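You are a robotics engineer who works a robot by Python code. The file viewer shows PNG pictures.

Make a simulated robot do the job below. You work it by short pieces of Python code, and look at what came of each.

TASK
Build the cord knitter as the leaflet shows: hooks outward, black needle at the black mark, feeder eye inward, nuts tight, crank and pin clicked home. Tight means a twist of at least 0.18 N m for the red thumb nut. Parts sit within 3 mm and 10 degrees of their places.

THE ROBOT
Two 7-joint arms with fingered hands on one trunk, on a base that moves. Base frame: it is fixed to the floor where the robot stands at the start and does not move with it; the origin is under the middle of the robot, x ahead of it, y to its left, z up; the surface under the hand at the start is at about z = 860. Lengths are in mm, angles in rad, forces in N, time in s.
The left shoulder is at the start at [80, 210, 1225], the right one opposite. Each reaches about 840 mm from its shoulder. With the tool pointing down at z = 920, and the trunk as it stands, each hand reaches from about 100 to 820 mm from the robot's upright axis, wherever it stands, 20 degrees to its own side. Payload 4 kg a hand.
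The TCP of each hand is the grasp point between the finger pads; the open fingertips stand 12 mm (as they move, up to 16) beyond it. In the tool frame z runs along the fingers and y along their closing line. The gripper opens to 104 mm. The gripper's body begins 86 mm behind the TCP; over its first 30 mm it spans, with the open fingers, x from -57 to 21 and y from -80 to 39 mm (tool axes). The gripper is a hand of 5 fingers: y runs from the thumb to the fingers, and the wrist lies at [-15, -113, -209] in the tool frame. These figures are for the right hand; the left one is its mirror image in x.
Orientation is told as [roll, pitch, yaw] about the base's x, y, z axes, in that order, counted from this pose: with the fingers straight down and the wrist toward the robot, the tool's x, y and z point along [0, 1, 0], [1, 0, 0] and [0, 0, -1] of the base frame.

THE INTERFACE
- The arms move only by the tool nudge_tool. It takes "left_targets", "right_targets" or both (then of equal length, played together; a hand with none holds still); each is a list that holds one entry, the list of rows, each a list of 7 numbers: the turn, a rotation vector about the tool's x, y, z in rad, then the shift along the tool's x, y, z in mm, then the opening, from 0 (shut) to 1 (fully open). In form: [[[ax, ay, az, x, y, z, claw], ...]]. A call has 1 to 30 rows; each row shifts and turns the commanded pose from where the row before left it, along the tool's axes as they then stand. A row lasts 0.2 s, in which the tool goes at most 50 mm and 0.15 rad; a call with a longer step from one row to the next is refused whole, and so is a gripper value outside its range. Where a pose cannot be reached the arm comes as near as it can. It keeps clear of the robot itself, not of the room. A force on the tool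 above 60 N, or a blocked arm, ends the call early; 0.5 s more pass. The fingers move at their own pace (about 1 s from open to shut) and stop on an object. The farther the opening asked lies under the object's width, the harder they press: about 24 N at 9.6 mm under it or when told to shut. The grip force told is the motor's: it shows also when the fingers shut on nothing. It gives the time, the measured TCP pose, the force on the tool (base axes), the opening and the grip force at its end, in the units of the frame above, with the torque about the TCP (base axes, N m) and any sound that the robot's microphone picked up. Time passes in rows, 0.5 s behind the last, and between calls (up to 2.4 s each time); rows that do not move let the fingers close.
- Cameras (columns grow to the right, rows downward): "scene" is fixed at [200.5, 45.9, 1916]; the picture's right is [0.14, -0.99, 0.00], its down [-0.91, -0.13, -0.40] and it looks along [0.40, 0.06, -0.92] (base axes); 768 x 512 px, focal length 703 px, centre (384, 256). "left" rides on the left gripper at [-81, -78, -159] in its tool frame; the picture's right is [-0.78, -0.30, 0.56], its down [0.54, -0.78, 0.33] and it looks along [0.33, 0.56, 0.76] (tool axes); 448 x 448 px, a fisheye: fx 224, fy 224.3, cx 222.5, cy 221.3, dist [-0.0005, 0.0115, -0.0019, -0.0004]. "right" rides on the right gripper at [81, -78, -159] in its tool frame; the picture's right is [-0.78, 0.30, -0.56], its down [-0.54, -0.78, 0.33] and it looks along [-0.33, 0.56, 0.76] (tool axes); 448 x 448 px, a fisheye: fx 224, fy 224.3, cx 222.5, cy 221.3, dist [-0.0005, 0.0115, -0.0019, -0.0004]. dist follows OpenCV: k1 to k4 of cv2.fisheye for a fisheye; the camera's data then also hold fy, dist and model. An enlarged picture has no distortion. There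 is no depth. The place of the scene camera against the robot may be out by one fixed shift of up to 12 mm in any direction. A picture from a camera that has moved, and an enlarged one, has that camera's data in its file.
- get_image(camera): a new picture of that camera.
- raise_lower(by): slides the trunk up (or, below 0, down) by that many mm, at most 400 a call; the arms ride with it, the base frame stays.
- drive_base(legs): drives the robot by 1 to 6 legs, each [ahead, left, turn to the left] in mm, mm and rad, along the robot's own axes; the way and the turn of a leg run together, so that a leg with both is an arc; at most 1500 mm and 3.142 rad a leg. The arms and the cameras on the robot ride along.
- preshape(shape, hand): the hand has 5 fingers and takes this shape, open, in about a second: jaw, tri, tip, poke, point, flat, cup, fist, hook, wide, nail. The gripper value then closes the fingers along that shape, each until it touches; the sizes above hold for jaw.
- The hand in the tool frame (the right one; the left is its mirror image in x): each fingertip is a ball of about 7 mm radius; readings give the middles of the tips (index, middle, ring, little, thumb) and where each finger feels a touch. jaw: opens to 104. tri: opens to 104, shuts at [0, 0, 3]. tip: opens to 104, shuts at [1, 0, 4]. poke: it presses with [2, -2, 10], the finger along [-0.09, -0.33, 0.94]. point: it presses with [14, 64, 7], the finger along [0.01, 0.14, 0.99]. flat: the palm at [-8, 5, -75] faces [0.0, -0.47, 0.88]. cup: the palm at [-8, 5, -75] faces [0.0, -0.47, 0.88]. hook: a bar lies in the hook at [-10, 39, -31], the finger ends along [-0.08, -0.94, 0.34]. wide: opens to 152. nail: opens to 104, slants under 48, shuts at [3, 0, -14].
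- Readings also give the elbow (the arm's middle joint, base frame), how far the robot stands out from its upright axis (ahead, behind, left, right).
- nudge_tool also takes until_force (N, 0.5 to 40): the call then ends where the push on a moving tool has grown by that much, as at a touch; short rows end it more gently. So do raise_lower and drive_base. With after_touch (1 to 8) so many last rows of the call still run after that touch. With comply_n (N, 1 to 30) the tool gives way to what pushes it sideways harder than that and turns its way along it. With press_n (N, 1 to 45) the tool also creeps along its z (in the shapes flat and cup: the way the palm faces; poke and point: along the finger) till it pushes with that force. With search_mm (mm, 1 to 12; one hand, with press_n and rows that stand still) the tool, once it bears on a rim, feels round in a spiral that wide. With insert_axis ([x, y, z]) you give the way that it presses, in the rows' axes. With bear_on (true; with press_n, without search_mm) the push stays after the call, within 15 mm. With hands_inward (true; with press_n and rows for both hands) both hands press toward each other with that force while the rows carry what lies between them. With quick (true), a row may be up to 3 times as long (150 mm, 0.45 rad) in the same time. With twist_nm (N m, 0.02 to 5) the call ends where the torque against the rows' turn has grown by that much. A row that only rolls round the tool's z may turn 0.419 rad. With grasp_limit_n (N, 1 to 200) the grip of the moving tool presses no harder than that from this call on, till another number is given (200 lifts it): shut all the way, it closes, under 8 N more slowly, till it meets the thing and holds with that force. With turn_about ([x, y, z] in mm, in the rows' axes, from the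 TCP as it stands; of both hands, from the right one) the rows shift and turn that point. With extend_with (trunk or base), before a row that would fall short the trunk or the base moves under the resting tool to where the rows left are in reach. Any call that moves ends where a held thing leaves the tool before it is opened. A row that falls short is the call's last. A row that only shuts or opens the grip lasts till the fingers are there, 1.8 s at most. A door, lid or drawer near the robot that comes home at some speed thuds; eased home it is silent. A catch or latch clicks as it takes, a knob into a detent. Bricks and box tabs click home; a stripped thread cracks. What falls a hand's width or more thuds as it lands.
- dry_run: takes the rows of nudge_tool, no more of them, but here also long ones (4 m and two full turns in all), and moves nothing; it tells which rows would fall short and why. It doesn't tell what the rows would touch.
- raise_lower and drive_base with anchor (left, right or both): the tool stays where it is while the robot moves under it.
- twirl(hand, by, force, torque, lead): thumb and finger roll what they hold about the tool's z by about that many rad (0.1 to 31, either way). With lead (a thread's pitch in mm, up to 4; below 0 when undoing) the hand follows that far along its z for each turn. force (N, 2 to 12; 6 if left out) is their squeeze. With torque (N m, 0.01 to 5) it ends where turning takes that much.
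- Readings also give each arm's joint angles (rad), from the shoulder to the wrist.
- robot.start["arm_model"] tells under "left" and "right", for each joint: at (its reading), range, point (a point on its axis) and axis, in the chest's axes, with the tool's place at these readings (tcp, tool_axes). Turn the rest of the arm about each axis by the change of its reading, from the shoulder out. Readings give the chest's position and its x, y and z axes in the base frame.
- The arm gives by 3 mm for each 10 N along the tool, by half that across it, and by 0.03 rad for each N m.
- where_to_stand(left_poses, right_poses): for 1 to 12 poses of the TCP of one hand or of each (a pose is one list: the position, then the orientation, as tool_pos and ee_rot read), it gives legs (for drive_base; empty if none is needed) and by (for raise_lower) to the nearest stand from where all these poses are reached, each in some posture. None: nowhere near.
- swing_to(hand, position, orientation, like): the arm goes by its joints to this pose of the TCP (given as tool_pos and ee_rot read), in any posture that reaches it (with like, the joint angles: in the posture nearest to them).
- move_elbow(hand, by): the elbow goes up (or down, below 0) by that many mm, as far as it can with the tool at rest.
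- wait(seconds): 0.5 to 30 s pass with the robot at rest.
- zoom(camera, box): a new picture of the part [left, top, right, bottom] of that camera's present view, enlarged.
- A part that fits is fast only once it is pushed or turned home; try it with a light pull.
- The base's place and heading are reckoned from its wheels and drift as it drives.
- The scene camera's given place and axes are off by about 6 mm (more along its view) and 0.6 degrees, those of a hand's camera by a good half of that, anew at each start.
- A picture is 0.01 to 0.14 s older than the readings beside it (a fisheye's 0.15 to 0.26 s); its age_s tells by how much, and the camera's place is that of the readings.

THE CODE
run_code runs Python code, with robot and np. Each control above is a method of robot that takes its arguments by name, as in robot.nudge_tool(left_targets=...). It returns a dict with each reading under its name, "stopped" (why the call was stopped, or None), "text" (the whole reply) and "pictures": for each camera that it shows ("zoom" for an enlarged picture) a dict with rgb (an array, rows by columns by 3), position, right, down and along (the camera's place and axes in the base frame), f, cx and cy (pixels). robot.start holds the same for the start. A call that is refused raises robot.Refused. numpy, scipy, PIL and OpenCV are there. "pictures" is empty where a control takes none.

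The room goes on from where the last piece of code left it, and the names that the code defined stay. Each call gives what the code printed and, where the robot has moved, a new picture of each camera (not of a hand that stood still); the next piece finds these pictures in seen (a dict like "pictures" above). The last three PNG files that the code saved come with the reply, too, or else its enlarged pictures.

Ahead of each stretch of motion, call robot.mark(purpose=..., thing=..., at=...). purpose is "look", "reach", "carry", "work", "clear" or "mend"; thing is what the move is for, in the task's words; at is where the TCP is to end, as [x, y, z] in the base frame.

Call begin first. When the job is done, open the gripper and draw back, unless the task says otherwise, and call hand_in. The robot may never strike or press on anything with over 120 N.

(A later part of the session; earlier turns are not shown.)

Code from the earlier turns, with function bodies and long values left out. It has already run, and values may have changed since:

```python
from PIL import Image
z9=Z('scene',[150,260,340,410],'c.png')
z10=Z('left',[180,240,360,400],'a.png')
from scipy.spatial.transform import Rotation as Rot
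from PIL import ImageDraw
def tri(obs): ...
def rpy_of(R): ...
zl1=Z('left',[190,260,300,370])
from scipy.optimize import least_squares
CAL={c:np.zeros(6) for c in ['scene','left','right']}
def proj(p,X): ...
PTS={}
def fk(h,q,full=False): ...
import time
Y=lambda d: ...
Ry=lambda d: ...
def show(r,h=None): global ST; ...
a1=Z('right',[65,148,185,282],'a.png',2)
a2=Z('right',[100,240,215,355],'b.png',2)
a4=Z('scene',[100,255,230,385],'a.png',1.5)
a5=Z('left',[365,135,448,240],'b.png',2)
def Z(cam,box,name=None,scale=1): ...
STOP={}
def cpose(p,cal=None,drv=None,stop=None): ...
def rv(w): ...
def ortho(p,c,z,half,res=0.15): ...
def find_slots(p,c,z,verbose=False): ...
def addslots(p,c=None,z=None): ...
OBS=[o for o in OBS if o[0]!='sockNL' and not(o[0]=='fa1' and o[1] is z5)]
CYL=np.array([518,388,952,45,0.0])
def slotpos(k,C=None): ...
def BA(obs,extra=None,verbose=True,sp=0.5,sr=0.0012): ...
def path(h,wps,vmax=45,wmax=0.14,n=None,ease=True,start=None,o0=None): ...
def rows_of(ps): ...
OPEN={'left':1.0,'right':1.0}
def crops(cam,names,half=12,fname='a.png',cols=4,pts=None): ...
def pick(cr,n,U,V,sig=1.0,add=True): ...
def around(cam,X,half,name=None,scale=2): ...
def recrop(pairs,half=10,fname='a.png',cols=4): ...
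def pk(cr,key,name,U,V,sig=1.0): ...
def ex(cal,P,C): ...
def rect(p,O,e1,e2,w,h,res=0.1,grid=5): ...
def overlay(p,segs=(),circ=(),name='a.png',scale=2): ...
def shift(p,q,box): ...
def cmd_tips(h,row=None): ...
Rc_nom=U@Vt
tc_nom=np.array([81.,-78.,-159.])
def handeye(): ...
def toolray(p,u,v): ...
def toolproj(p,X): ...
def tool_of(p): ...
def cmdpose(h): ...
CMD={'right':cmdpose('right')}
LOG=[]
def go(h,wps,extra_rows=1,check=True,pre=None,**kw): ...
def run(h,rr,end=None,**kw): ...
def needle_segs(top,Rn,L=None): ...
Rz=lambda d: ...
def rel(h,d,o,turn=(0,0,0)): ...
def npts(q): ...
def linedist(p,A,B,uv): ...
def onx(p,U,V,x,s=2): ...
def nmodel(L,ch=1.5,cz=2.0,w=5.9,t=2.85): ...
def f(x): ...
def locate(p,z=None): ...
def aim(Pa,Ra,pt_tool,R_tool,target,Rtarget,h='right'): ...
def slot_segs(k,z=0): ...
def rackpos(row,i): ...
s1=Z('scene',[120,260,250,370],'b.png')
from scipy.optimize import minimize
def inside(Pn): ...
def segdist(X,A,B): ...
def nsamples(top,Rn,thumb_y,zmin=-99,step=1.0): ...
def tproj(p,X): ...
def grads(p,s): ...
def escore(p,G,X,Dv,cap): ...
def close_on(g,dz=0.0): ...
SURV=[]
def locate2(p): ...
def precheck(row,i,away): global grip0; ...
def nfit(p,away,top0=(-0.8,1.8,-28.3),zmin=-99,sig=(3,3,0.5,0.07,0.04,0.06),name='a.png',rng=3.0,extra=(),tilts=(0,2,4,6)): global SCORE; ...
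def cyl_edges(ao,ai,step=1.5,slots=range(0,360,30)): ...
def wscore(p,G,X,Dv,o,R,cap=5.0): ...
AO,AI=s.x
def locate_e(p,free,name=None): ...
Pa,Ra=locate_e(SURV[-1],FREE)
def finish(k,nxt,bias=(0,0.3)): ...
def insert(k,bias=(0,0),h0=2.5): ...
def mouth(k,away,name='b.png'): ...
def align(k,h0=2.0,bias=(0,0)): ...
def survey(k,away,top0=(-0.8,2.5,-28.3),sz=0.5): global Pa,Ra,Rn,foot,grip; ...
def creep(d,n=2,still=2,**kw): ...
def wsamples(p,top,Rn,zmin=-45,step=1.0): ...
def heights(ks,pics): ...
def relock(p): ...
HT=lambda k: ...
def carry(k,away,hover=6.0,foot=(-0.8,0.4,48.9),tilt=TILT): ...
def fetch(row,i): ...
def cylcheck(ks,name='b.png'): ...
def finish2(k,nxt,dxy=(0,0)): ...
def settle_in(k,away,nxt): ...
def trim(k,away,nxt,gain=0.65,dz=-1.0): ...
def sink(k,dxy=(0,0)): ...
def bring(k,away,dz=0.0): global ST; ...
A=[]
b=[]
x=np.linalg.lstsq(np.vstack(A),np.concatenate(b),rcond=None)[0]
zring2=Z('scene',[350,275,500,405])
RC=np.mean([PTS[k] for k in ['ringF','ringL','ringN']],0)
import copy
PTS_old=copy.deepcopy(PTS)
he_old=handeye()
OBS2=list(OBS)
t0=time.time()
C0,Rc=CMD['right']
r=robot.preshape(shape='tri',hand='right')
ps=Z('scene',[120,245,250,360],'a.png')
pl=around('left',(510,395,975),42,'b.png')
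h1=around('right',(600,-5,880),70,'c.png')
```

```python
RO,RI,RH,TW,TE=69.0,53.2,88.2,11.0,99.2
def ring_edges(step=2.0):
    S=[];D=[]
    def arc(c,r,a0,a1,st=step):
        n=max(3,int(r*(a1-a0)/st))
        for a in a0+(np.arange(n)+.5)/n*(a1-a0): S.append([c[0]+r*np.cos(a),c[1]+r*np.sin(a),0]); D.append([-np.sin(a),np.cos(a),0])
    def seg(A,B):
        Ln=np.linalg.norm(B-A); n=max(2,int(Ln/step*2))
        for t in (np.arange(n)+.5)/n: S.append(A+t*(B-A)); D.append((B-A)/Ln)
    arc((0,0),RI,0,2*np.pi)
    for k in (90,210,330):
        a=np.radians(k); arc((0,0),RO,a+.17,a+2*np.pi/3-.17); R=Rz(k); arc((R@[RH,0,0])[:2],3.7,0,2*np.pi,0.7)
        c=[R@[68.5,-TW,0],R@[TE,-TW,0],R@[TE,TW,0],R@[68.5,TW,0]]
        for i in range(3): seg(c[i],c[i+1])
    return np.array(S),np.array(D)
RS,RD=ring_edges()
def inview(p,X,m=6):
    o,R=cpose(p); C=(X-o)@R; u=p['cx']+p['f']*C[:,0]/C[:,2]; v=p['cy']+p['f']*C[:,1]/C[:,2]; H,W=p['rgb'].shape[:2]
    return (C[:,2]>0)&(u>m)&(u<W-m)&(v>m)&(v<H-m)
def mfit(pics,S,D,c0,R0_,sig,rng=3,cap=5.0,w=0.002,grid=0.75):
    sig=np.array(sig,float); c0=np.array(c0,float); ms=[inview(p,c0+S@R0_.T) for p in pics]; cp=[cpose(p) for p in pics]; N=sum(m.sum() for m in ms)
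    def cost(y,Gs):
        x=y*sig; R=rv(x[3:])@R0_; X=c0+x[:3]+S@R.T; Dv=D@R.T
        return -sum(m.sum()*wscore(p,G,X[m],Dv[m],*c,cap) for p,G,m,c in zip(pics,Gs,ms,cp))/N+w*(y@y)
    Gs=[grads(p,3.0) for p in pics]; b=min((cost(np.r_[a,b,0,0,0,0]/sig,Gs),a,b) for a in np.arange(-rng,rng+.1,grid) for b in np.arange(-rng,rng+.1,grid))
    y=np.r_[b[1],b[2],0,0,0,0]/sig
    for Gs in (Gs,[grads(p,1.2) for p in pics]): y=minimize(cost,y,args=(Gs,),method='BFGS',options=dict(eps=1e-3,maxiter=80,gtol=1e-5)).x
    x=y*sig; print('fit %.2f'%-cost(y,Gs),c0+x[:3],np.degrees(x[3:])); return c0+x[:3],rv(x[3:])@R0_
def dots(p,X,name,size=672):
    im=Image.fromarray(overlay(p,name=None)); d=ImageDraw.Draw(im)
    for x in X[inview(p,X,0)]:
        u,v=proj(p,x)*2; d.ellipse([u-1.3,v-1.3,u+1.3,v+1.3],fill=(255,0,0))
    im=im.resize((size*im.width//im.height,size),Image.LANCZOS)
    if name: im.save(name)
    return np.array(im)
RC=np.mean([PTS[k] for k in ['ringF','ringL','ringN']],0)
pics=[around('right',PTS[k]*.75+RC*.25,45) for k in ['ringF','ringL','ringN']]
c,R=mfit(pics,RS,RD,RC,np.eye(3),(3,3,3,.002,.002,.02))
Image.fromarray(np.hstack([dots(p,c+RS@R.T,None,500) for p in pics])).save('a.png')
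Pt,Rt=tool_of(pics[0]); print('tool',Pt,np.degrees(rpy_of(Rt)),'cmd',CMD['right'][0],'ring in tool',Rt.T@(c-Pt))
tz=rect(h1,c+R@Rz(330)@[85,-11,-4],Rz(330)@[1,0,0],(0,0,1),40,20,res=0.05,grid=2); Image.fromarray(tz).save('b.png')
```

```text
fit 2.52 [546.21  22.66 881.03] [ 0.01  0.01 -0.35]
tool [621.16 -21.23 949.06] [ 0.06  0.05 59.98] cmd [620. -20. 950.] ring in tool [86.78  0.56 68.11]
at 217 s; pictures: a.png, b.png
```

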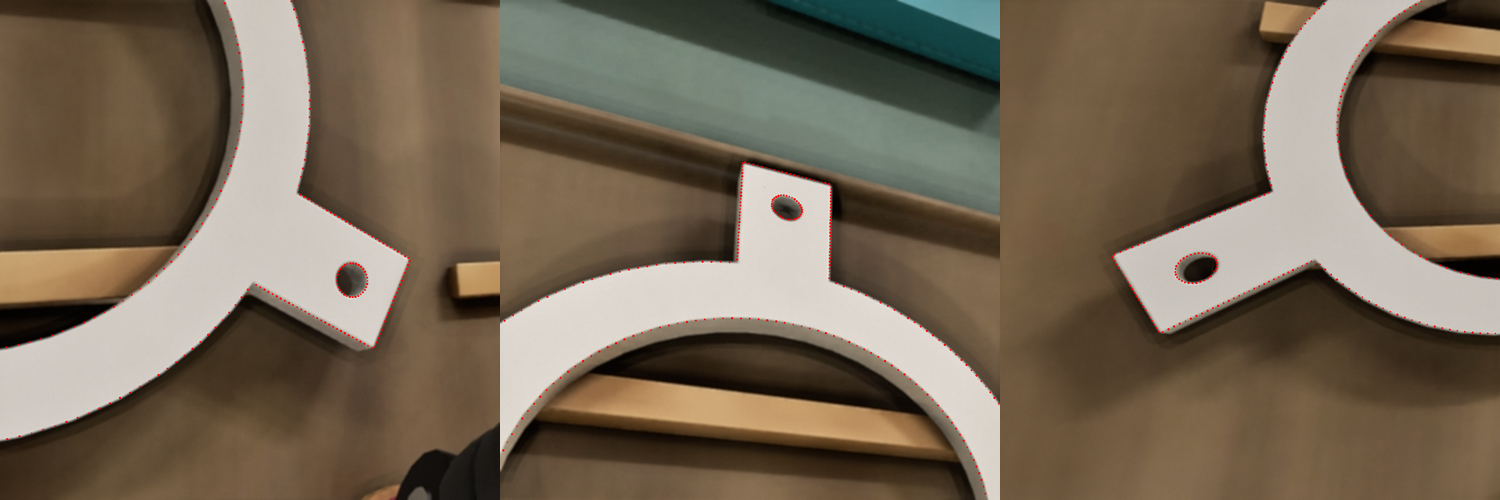

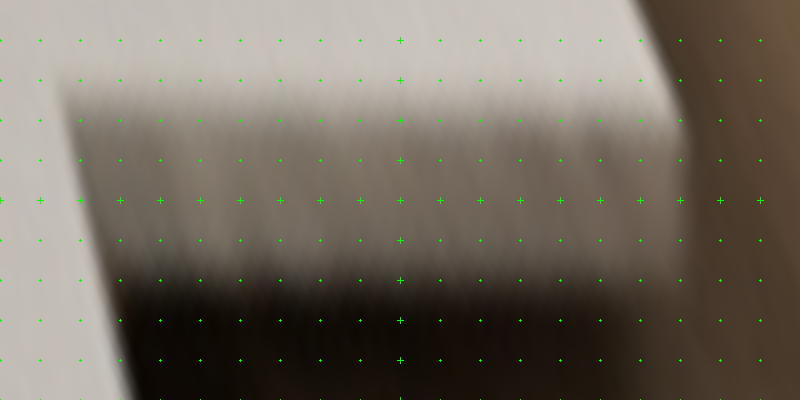

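```python
C0,Rc=CMD['right']; ringT=Rt.T@(c-Pt)
Rg=Y(60-0.35)@rv(np.radians([2.0,0,0])).T
G=C0+Rc@(ringT+[0,0,4])-Rg@[85.6,-0.5,3.3]; print(G)
robot.mark(purpose='reach',thing='ring',at=list(map(float,G)))
r=go('right',[(G+[0,0,28],Rg,0.36),(G,Rg,0.36)],vmax=14,extra_rows=3); print(r['right_fingertips'])
def ringfit(c0,R0_,sig=(3,3,2,.03,.03,.02),name='a.png',rng=3):
    pics=[around('right',c0+R0_@Rz(k)@[70,0,0],48) for k in (330,90,210)]
    c,R=mfit(pics,RS,RD,c0,R0_,sig,rng=rng)
    Image.fromarray(np.hstack([dots(p,c+RS@R.T,None,500) for p in pics])).save(name)
    Pt,Rt=tool_of(pics[0]); print('ring in tool',Rt.T@(c-Pt),np.degrees(Rot.from_matrix(Rt.T@R@(Y(60).T).T).as_rotvec()))
    return c,R,Pt,Rt,pics
c,R,Pt,Rt,pics=ringfit(c,R,(3,3,3,.002,.002,.01))
```

```text
[619.19 -19.05 881.2 ]
t 219.2 stopped None
right pos [620.4 -18.4 881.3] rpy [ 0.06 -1.95 59.47] F [-0.5, -0.1, -0.4] M [0.02, -0.02, 0.03] w 36.0 g 0.0 elb [474.4, 147.0, 1150.7]
 rows 10 cmd [619.19 -19.05 881.2 ] meas-cmd [1.21 0.65 0.1 ] [-0.02  0.08 -0.18] tips [9.3, 26.0, 4.2] [0.1, -26.4, 3.5]
  > right_mean force: [0.24, 0.1, 0.39]
[[9.3, 26.0, 4.2], [-9.3, 26.0, 4.0], [-25.2, -7.0, -54.9], [-36.6, -7.8, -62.3], [0.1, -26.4, 3.5]]
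fit 2.32 [547.08  22.96 882.17] [ 0.06  0.1  -0.04]
ring in tool [84.67 -1.51  0.22] [ 2.01 -0.   -0.2 ]
at 219 s; pictures: scene, right, a.png
```

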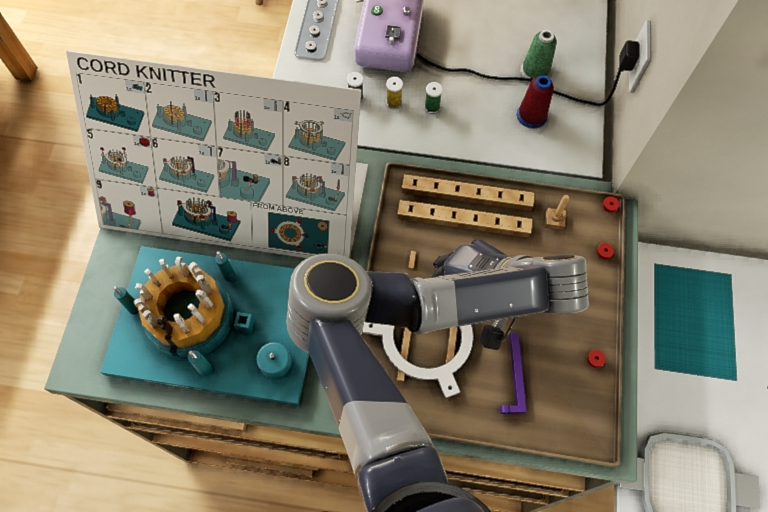

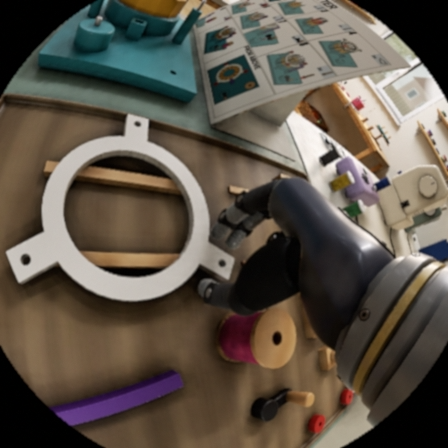

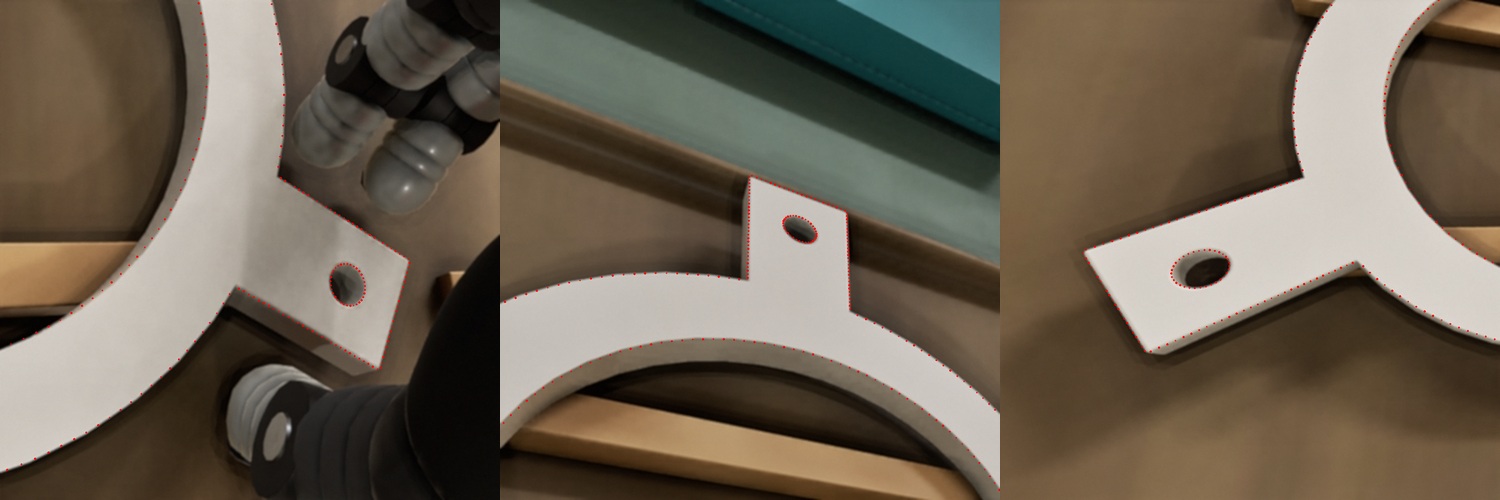

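```python
C0,Rc=CMD['right']; d=Rc@[-0.8,-0.6,0.4]
r=run('right',[rel('right',d,0.3),rel('right',(0,0,0),0),rel('right',(0,0,0),0),rel('right',(0,0,0),0)],end=(C0+d,Rc),grasp_limit_n=16); print(r['right_fingertips'])
c,R,Pt,Rt,pics=ringfit(c,R)
```

```text
t 221.3 stopped None
right pos [620.6 -19.8 880.7] rpy [ 0.06 -1.95 59.47] F [0.0, -0.5, -0.3] M [0.0, 0.01, 0.0] w 17.8 g 16.7 elb [475.5, 145.0, 1149.5]
 rows 4 cmd [619.58 -19.96 880.78] meas-cmd [ 1.02  0.16 -0.08] [-0.02  0.08 -0.18] tips [8.1, 15.5, 4.7] [0.3, -14.7, 2.7]
  > right_mean force: [-0.22, 0.01, 0.42]
  > right_touch: [[8.8, 11.6, 3.6], [-8.5, 12.0, 3.9], -, -, [0.0, -10.3, 2.7]]
[[8.1, 15.5, 4.7], [-9.1, 17.2, 3.4], [-24.3, -7.9, -63.2], [-36.0, -8.1, -67.5], [0.3, -14.7, 2.7]]
fit 2.18 [546.07  23.97 881.06] [-0.37  0.11  0.44]
ring in tool [85.11  0.5  -0.44] [ 2.22 -0.07 -0.52]
at 221 s; pictures: scene, right, a.png
```

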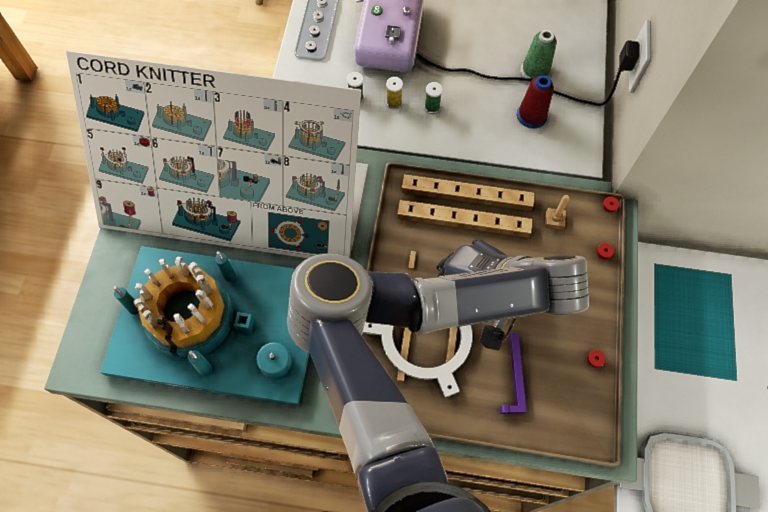

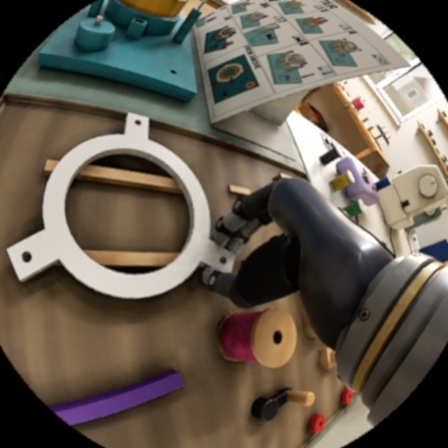

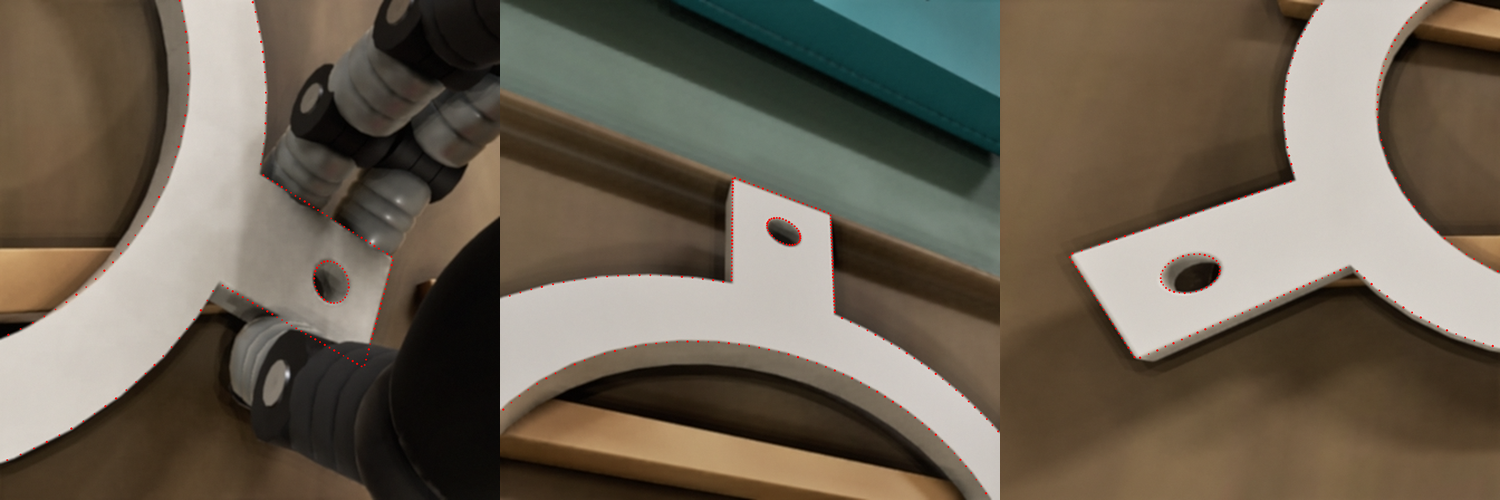

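```python
robot.mark(purpose='carry',thing='ring',at=[592,345,1025])
ringT=Rt.T@(c-Pt); ringR=Rt.T@R
C0,Rc=CMD['right']
r=go('right',[(C0+[0,0,30],Rc,0)],vmax=12,extra_rows=2); print(r['right_fingertips'])
def ringnow(sig=(3,3,3,.05,.05,.02),rng=4):
    global ringT,ringR,c,R,Pt,Rt,pics
    p=around('right',CMD['right'][0],40); Pt,Rt=tool_of(p)
    c,R,Pt,Rt,pics=ringfit(Pt+Rt@ringT,Rt@ringR,sig,rng=rng); ringT=Rt.T@(c-Pt); ringR=Rt.T@R
    print('ring tilt (base)',np.degrees(Rot.from_matrix(R).as_rotvec()))
ringnow()
```

```text
t 223.0 stopped None
right pos [619.5 -20.5 911.4] rpy [-0.06 -1.95 59.47] F [0.9, 0.1, -1.1] M [-0.04, -0.07, -0.01] w 18.1 g 15.6 elb [477.0, 147.9, 1160.3]
 rows 7 cmd [619.58 -19.96 910.78] meas-cmd [-0.08 -0.54  0.62] [-0.07 -0.02 -0.18] tips [7.4, 17.3, 4.2] [0.3, -14.7, 2.7]
  > right_mean force: [-0.07, -0.08, -0.7]
  > right_touch: [[8.1, 11.4, 4.0], [-9.5, 11.4, 3.0], -, -, [0.7, -10.3, 3.3]]
[[7.4, 17.3, 4.2], [-9.0, 15.4, 3.6], [-24.9, -5.1, -64.3], [-37.5, -6.5, -70.4], [0.3, -14.7, 2.7]]
fit 0.76 [545.1   22.39 910.72] [-1.91  0.37  0.33]
ring in tool [87.12 -0.61 -0.81] [ 4.05 -0.7  -0.86]
ring tilt (base) [-2.29  0.54  0.24]
at 223 s; pictures: scene, right, a.png
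```

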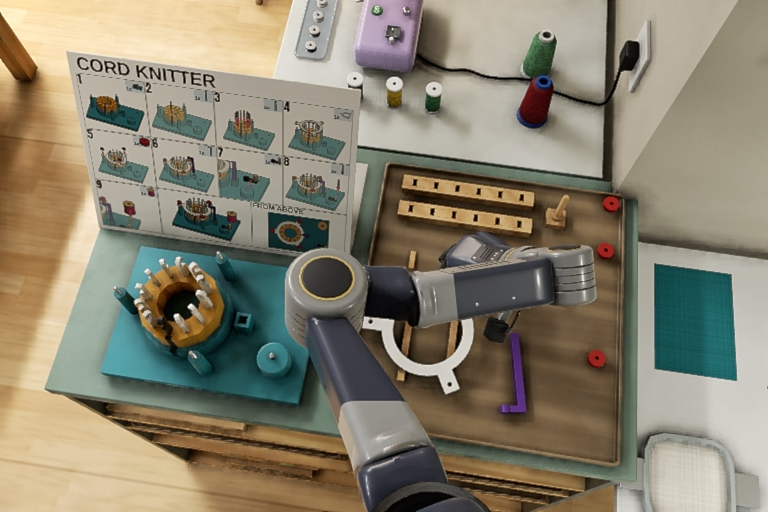

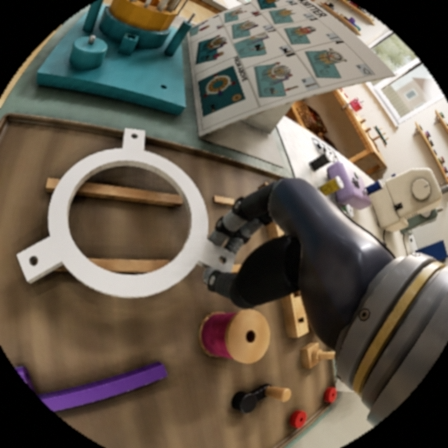

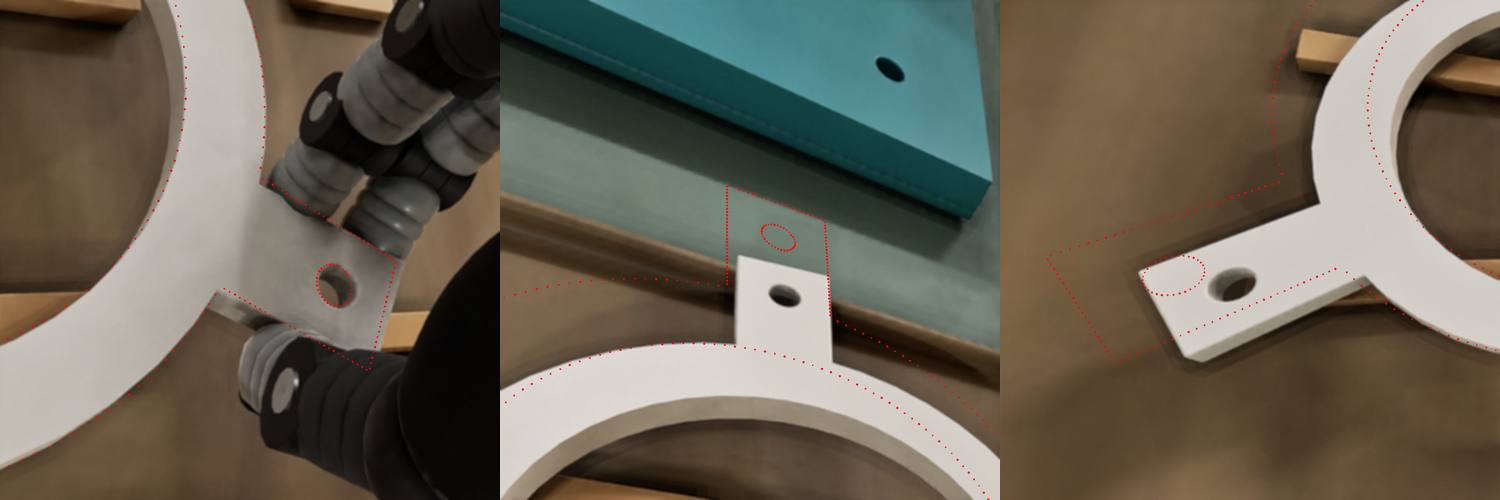

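```python
def ring_from_holes(pics,uvs,c0,R0_):
    def f(x):
        R=rv(x[3:])@R0_; return np.concatenate([proj(p,c0+x[:3]+R@Rz(k)@[RH,0,0])-np.array(uv)*448/500 for p,k,uv in zip(pics,(330,90,210),uvs)])
    x=least_squares(f,np.zeros(6),x_scale=[1,1,1,.01,.01,.01]).x; return c0+x[:3],rv(x[3:])@R0_
c,R=ring_from_holes(pics,[(335,288),(285,296),(232,284)],c,R); ringT=Rt.T@(c-Pt); ringR=Rt.T@R
ringnow(rng=1.5)
print([ (c+R@Rz(k)@[RH,0,0]).round(1) for k in (330,90,210)],[Rt.T@(c+R@Rz(k)@[RH,0,0]-Pt) for k in (330,90,210)])
```

```text
fit 2.08 [548.42  23.16 896.8 ] [-0.18  1.09  0.31]
ring in tool [84.65  1.3  13.17] [ 2.4  -9.1   0.14]
ring tilt (base) [-5.1  -7.52 -0.89]
[array([623.2, -21.5, 910.7]), array([550.3, 111. , 889.1]), array([471.8, -20. , 890.6])] [array([-2.44,  1.38, -0.77]), array([127.76,  77.58,  23.32]), array([128.63, -75.05,  16.97])]
at 223 s; pictures: a.png
```

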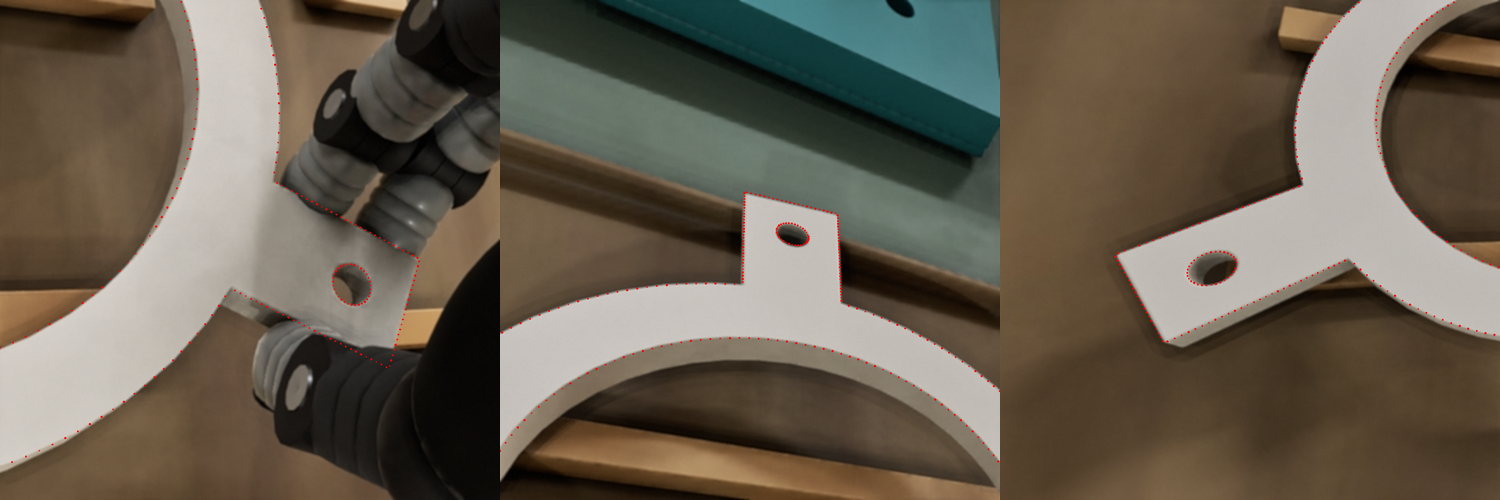

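```python
ST=robot.wait(seconds=1.5); show(ST,'right'); print(ST['right_fingertips'],ST['right_touch'],ST['right_mean force'])
ringnow(rng=1.5)
```

```text
t 224.5 stopped None
right pos [619.5 -20.3 911.6] rpy [-0.06 -1.95 59.47] F [0.1, 0.4, -1.1] M [0.0, -0.04, -0.01] w 18.1 g 15.9 elb [477.0, 147.9, 1160.3]
[[7.4, 17.3, 4.2], [-9.0, 15.4, 3.6], [-24.9, -5.1, -64.3], [-37.5, -6.5, -70.4], [0.3, -14.7, 2.7]] [[7.8, 11.7, 4.1], [-8.9, 12.4, 2.4], None, None, [-0.2, -9.8, 3.6]] [0.2, -0.05, -0.58]
fit 2.13 [548.38  23.34 897.11] [ 0.03  0.   -0.02]
ring in tool [84.66  1.29 13.06] [ 2.38 -9.08  0.17]
ring tilt (base) [-5.08 -7.52 -0.91]
at 225 s; pictures: scene, a.png
```

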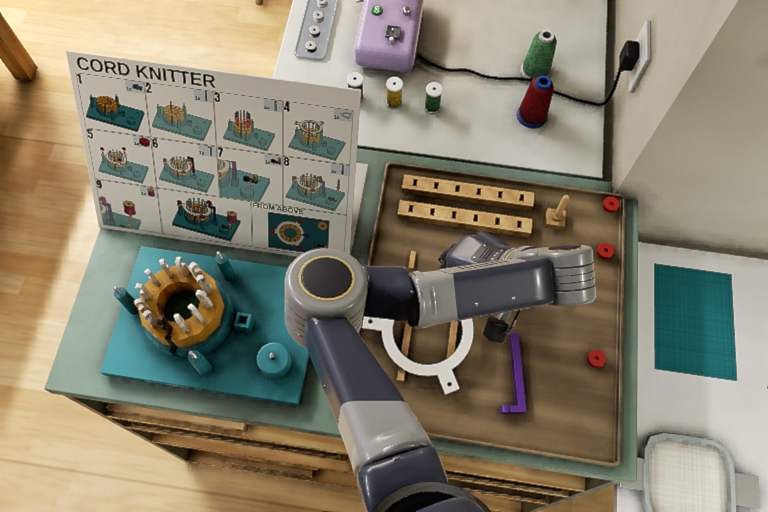

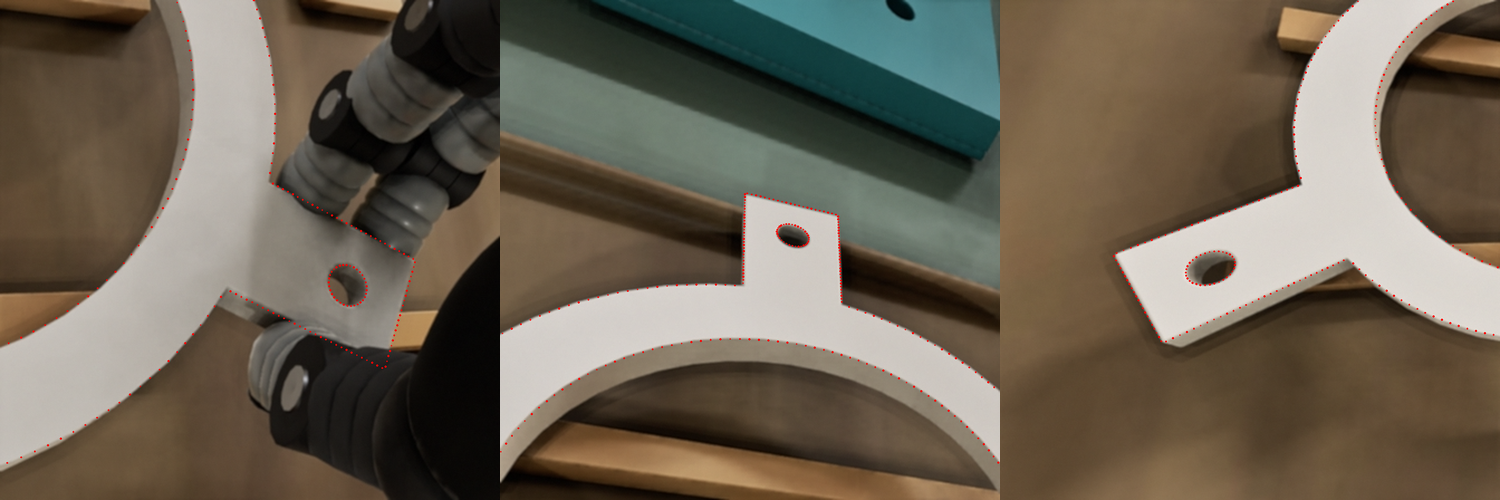

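```python
STUD={k:PTS[n] for k,n in [(330,'studF'),(90,'studL'),(210,'studN')]}
sc=np.mean(list(STUD.values()),0); ang=np.mean([(np.degrees(np.arctan2(*(STUD[k]-sc)[1::-1]))-k+180)%360-180 for k in STUD]); print(sc,ang,[np.linalg.norm(STUD[k]-sc) for k in STUD],CYL)
Rgoal=Rz(ang)@ringR.T; print(np.degrees(rpy_of(Rgoal)))
Pg=np.array([CYL[0],CYL[1],1026.])-Rgoal@ringT; print(Pg)
C0,Rc=CMD['right']
robot.mark(purpose='carry',thing='ring',at=list(map(float,Pg)))
r=go('right',[((618,5,975),Rgoal,0),((610,130,1038),Rgoal,0),(Pg+[1,-30,12],Rgoal,0),(Pg,Rgoal,0)],vmax=28,wmax=0.04,extra_rows=4)
pc=around('right',CYL[:3],75,'b.png')
ringnow(rng=3)
```

```text
[518.27 388.08 972.62] -0.13810436110151159 [np.float64(87.8819589211522), np.float64(88.20788300290072), np.float64(88.02384339939738)] [518.37 388.14 951.87  45.    -0.  ]
[ 9.08 -2.38 59.84]
[ 591.79  344.01 1025.48]
t 230.0 stopped None
right pos [ 592.   343.4 1024.7] rpy [ 9.11 -2.41 59.64] F [0.4, 0.6, -0.8] M [-0.02, -0.06, 0.0] w 16.4 g 16.3 elb [286.1, 289.2, 1278.3]
 rows 23 cmd [ 591.79  344.01 1025.48] meas-cmd [ 0.21 -0.61 -0.78] [ 0.04  0.01 -0.19] tips [9.5, 15.3, 3.0] [0.8, -15.9, 3.2]
  > right_mean force: [0.17, -0.08, -0.61]
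  > right_touch: [[8.9, 11.3, 3.6], [-8.2, 10.3, 3.3], -, -, [-0.1, -12.0, 3.2]]
fit 2.08 [ 517.68  385.69 1019.87] [-0.45 -3.36  1.05]
ring in tool [83.96 -1.29 18.  ] [  1.15 -12.17  -1.05]
ring tilt (base) [-0.41 -3.4   0.52]
at 230 s; pictures: scene, right, b.png, a.png
```

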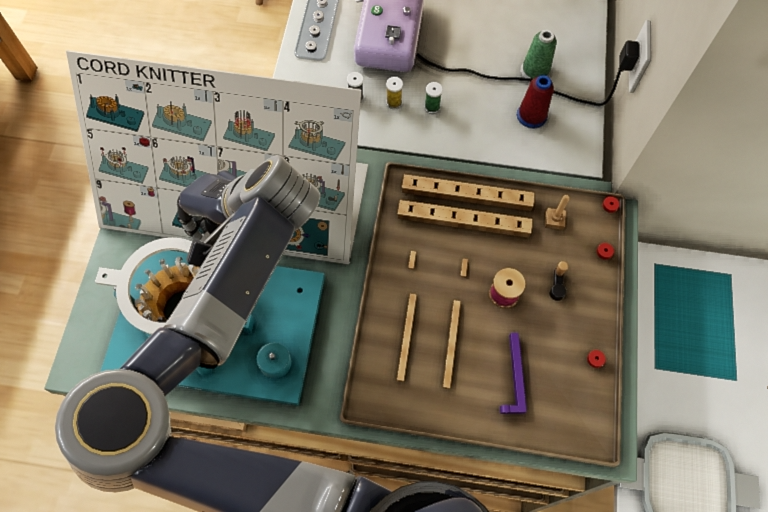

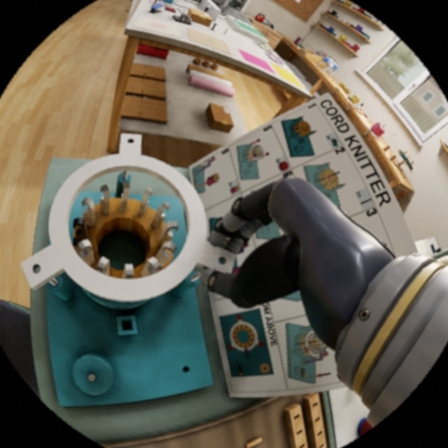

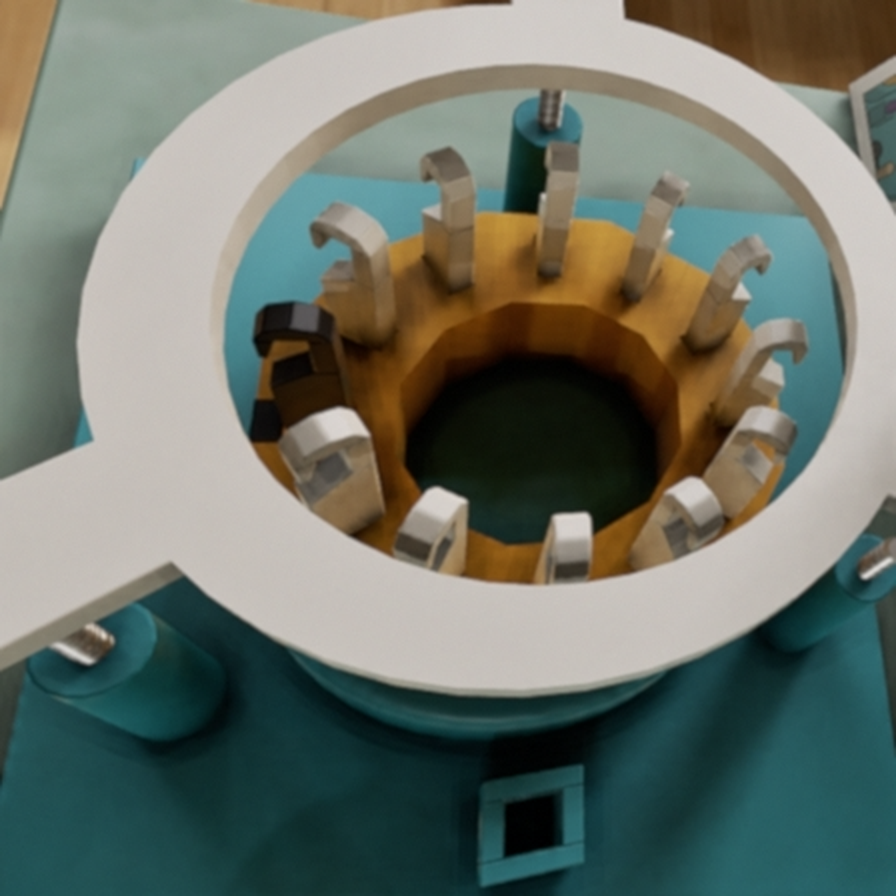

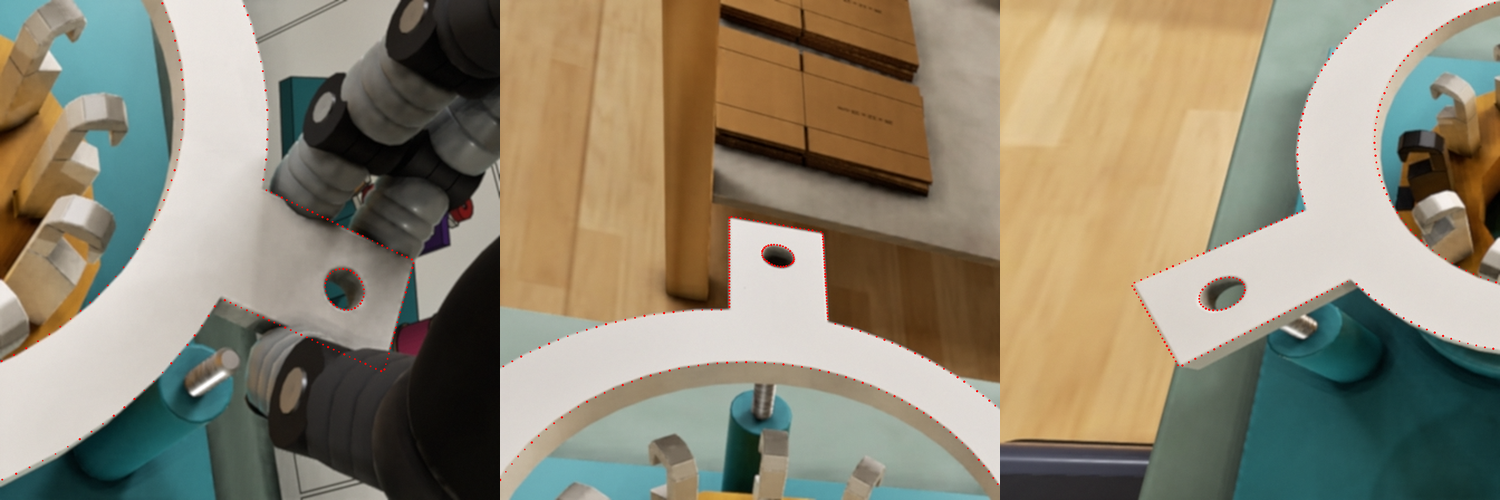

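```python
def circ(c,r,step=0.8):
    n=max(12,int(2*np.pi*r/step)); a=(np.arange(n)+.5)/n*2*np.pi
    return np.array(c)+r*np.c_[np.cos(a),np.sin(a),0*a],np.c_[-np.sin(a),np.cos(a),0*a]
def poly(pts,step=1.0):
    S=[];D=[]
    for A,B in zip(pts,list(pts[1:])+[pts[0]]):
        A,B=np.array(A,float),np.array(B,float); Ln=np.linalg.norm(B-A); n=max(2,int(Ln/step))
        for t in (np.arange(n)+.5)/n: S.append(A+t*(B-A)); D.append((B-A)/Ln)
    return np.array(S),np.array(D)
def cat(L): return np.vstack([a for a,b in L]),np.vstack([b for a,b in L])
def pfit(pics,model,x0,steps,sg=1.3):
    Gs=[grads(p,sg) for p in pics]; cp=[cpose(p) for p in pics]
    def c(x):
        S,D=model(x); t=0
        for p,G,k in zip(pics,Gs,cp):
            m=inview(p,S)
            if m.sum()>5: t+=wscore(p,G,S[m],D[m],*k)*m.mean()
        return -t
    x0=np.array(x0,float); sim=np.vstack([x0,x0+np.diag(steps)])
    s=minimize(c,x0,method='Nelder-Mead',options=dict(initial_simplex=sim,xatol=.02,fatol=1e-4,maxiter=600)); return s.x,-s.fun
POST={}
print(tri([(a1,295/2,137/2),(a4,309/1.5,226/1.5),(a5,146/2,530/2)]))
for k in STUD:
    x,sc_=pfit([a1,a4,a5,s1,zl1],lambda x:circ(x[:3],x[3],1.2),[*STUD[k][:2],953,10],[.5,.5,1,.4],2.0); print(k,'post',x,sc_,STUD[k]); POST[k]=x
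    x,sc_=pfit([a1,a4,a5,s1,zl1],lambda x:circ(x[:3],x[3]),[*STUD[k],2.4],[.3,.3,.5,.2]); print(k,'stud',x,sc_)
def rectm(c,a,b): return poly([np.array(c)+Rz(ang)@[i*a,j*b,0] for i,j in [(-1,-1),(1,-1),(1,1),(-1,1)]])
x,sc_=pfit([a1,a2,s1,z9,zl1],lambda x:cat([rectm(x[:3],x[3],x[4]),rectm(x[:3],x[5],x[6])]),[518.3,299.5,909,11,9.5,6.3,5.3],[.5,.5,.5,.4,.4,.4,.4],2.0); print('socket',x,sc_); SOCK=x
x,sc_=pfit([a2,z9,z10],lambda x:circ(x[:3],x[3]),[*PTS['pinhole'],4.2],[.3,.3,.5,.2]); print('pinhole',x,sc_); PINH=x
x,sc_=pfit([a2,z9,z10],lambda x:circ(x[:3],x[3]),[*PTS['crankstud'],2.8],[.3,.3,.5,.2]); print('crankstud',x,sc_); CRS=x
print(tri([(a2,352/2,512/2),(z9,481,335)]))
```

```text
(array([518.02, 475.83, 952.44]), array([0.15, 0.24, 0.14]))
330 post [594.9  344.16 951.33   8.78] 4.299725638497799 [594.22 343.87 972.61]
330 stud [594.47 344.12 972.53   2.15] 5.383684107754077
90 post [518.86 476.85 951.48   8.86] 5.7287970014297445 [518.56 476.29 972.6 ]
90 stud [518.47 476.05 973.     1.93] 10.286205564923339
210 post [442.52 344.85 951.43   8.79] 5.132599382487778 [442.02 344.09 972.66]
210 stud [442.11 344.42 972.73   2.03] 7.737969396050428
socket [518.05 300.15 910.4   10.93  10.82   6.38   6.22] 6.568226497708954
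pinhole [587.84 230.38 881.99   4.81] 6.47775057492352
crankstud [468.12 243.46 920.81   3.34] 5.861081727570497
(array([467.91, 243.06, 907.12]), array([0.36, 0.36]))
at 230 s; pictures: none, as the robot has not moved
```

```python
for k in STUD: STUD[k]=np.r_[(STUD[k][:2]+POST[k][:2])/2,972.8]
ZP=951.6
PL=[PTS[k] for k in ['plNR','plFR','plFL','plNL']]
def base_model(posts=True):
    L=[cyl_edges(AO,AI,2.5,slots=[]),rectm(SOCK[:3],10.9,10.9),rectm(SOCK[:3],6.3,6.3),circ(np.r_[PINH[:2],881.2],4.7),circ(CRS[:3],3.3),poly(PL,8)]
    if posts: L+=[circ(np.r_[STUD[k][:2],ZP],8.85,1.2) for k in STUD]+[circ(STUD[k],2.1) for k in STUD]
    return cat(L)
def locate_m(pics,S,D,rng=4,P0=None,piv=(40,0,60),sig=(2,2,1.0,.003,.003,.003),w=0.002):
    t,Rc=handeye(); Pc,Rcm=CMD['right']; P0=Pc if P0 is None else P0; piv=Rcm@np.array(piv,float); sig=np.array(sig)
    ms=[inview(p,S,25) for p in pics]; N=sum(m.sum() for m in ms)
    def cam(y):
        x=y*sig; Q=rv(x[3:]); Rt=Q@Rcm; P=P0+x[:3]+piv-Q@piv; return P+Rt@t,Rt@Rc,P,Rt
    def cost(y,Gs):
        o,R,_,_=cam(y); return -sum(m.sum()*wscore(p,G,S[m],D[m],o,R) for p,G,m in zip(pics,Gs,ms) if m.sum())/N+w*(y@y)
    Gs=[grads(p,2.5) for p in pics]; b=min((cost(np.r_[a,b,0,0,0,0]/sig,Gs),a,b) for a in np.arange(-rng,rng+.1,.6) for b in np.arange(-rng,rng+.1,.6))
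    y=np.r_[b[1],b[2],0,0,0,0]/sig
    for Gs in (Gs,[grads(p,1.2) for p in pics]): y=minimize(cost,y,args=(Gs,),method='BFGS',options=dict(eps=1e-3,maxiter=80,gtol=1e-5)).x
    o,R,P,Rt=cam(y); p=pics[0]
    o0,R0_=cpose(p,stop={}); Q=R@R0_.T; pv=o0+R0_@[0,0,190]; STOP[(p['cam'],p['stop'])]=np.r_[Rot.from_matrix(Q).as_rotvec(),o-(pv+Q@(o0-pv))]
    print('located %.2f'%-cost(y,Gs),'tool',P,'-cmd',P-Pc,np.degrees(Rot.from_matrix(Rt@Rcm.T).as_rotvec()))
    return P,Rt
BS,BD=base_model()
def ringsurvey():
    global Pa,Ra,bp
    bp=[around('right',X,48) for X in [CYL[:3],(500,270,900),(585,290,915)]]+[around('right',STUD[k],40) for k in STUD]
    Pa,Ra=locate_m(bp,BS,BD); ringnow(rng=3)
    Image.fromarray(np.hstack([dots(p,BS,None,448) for p in bp[:3]])).save('b.png')
    for k in STUD: print(k,'hole(bottom)-stud',c+R@(Rz(k)@[RH,0,0]+[0,0,-8])-STUD[k])
ringsurvey()
```

```text
located 1.19 tool [ 593.01  343.93 1024.7 ] -cmd [ 1.22 -0.07 -0.78] [ 0.05 -0.01 -0.33]
fit 1.98 [ 518.56  386.45 1020.2 ] [0.   0.02 0.01]
ring in tool [83.94 -1.32 17.95] [  1.15 -12.16  -1.06]
ring tilt (base) [-0.38 -3.35  0.59]
330 hole(bottom)-stud [ 1.17 -0.9  44.18]
90 hole(bottom)-stud [-0.58 -1.97 38.8 ]
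210 hole(bottom)-stud [ 0.96 -2.97 35.26]
at 230 s; pictures: a.png, b.png
```

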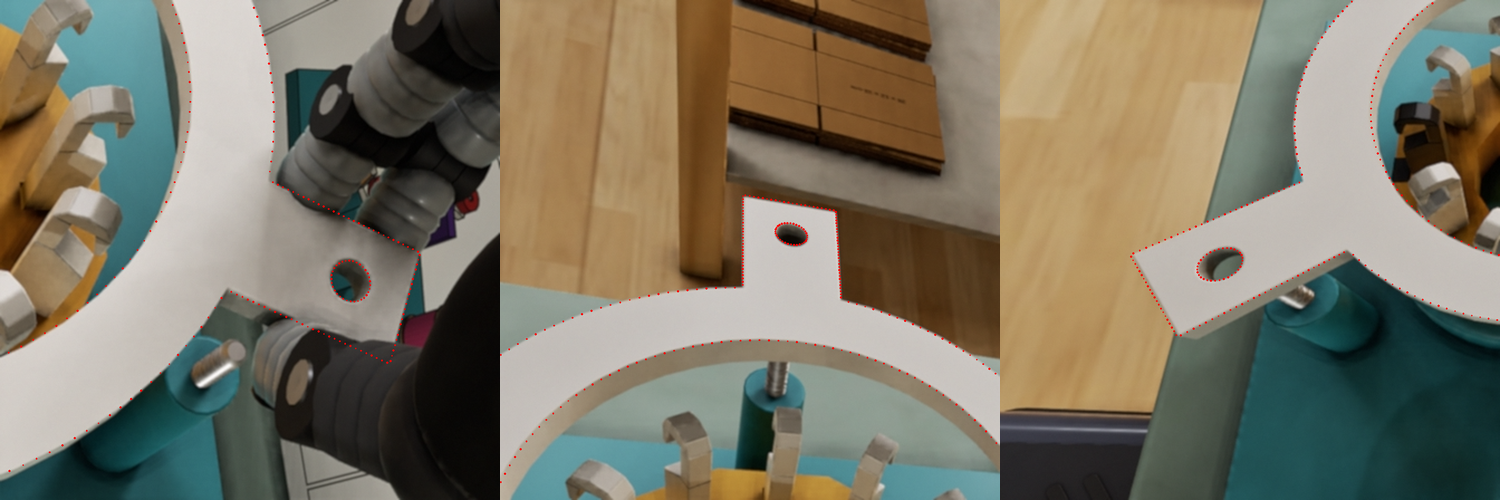

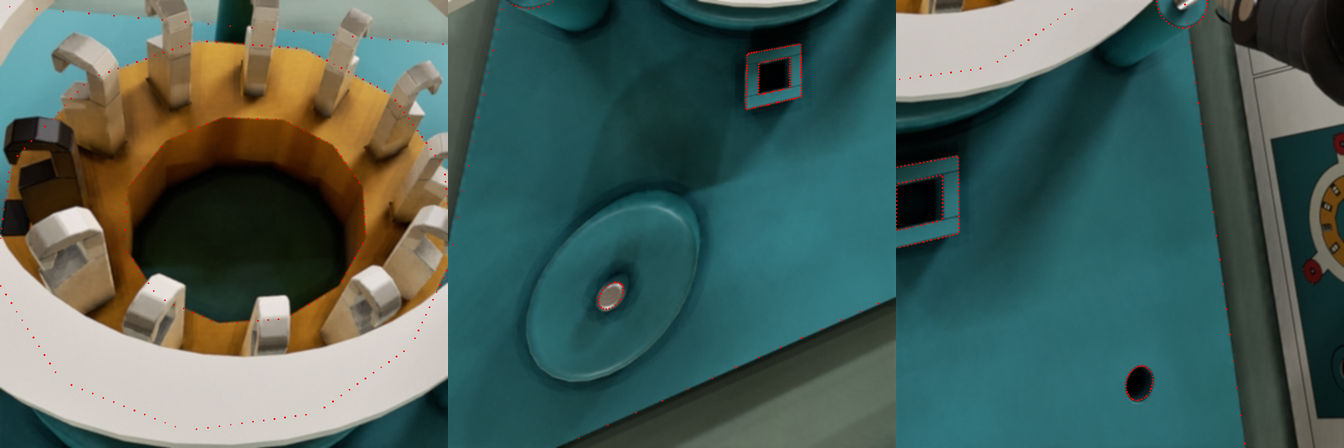

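```python
SC=np.mean(list(STUD.values()),0)
def ring_goal(z,bias=(0,0,0)): return aim(Pa,Ra,ringT,ringR,np.r_[SC[:2],z]+bias,Rz(ang))
Pc,Rc=ring_goal(1020); print(Pc-CMD['right'][0],np.degrees(rpy_of(Rc)))
r=go('right',[(Pc,Rc,0),(Pc-[0,0,35],Rc,0)],vmax=6,wmax=0.02,extra_rows=3)
ringsurvey()
l4=around('left',(500,430,970),45,'c.png',1.5)
```

```text
[-0.47  0.93 -4.83] [12.16 -1.01 59.02]
t 232.8 stopped None
right pos [591.1 344.9 985. ] rpy [12.09 -0.8  59.13] F [-0.4, 0.0, 0.0] M [-0.03, -0.07, -0.01] w 15.7 g 16.1 elb [298.8, 291.1, 1261.0]
 rows 14 cmd [591.32 344.94 985.65] meas-cmd [-0.22 -0.04 -0.65] [-0.21  0.04  0.11] tips [9.5, 15.3, 3.0] [0.8, -15.9, 3.2]
  > right_mean force: [-0.04, 0.0, -0.77]
  > right_touch: [[9.4, 10.4, 4.2], [-8.0, 10.6, 2.9], -, -, [-0.1, -10.4, 2.9]]
located 0.92 tool [592.44 343.76 985.71] -cmd [ 1.12 -1.18  0.06] [ 0.06  0.   -0.03]
fit 2.01 [517.77 386.93 983.9 ] [-1.07 -0.87  0.14]
ring in tool [83.92 -1.5  19.96] [  1.65 -13.45  -1.16]
ring tilt (base) [-1.03 -0.86  0.3 ]
330 hole(bottom)-stud [-0.07 -0.9   5.04]
90 hole(bottom)-stud [-1.28 -1.6   1.51]
210 hole(bottom)-stud [-0.53 -2.19  2.76]
at 233 s; pictures: scene, right, a.png, b.png, c.png
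```

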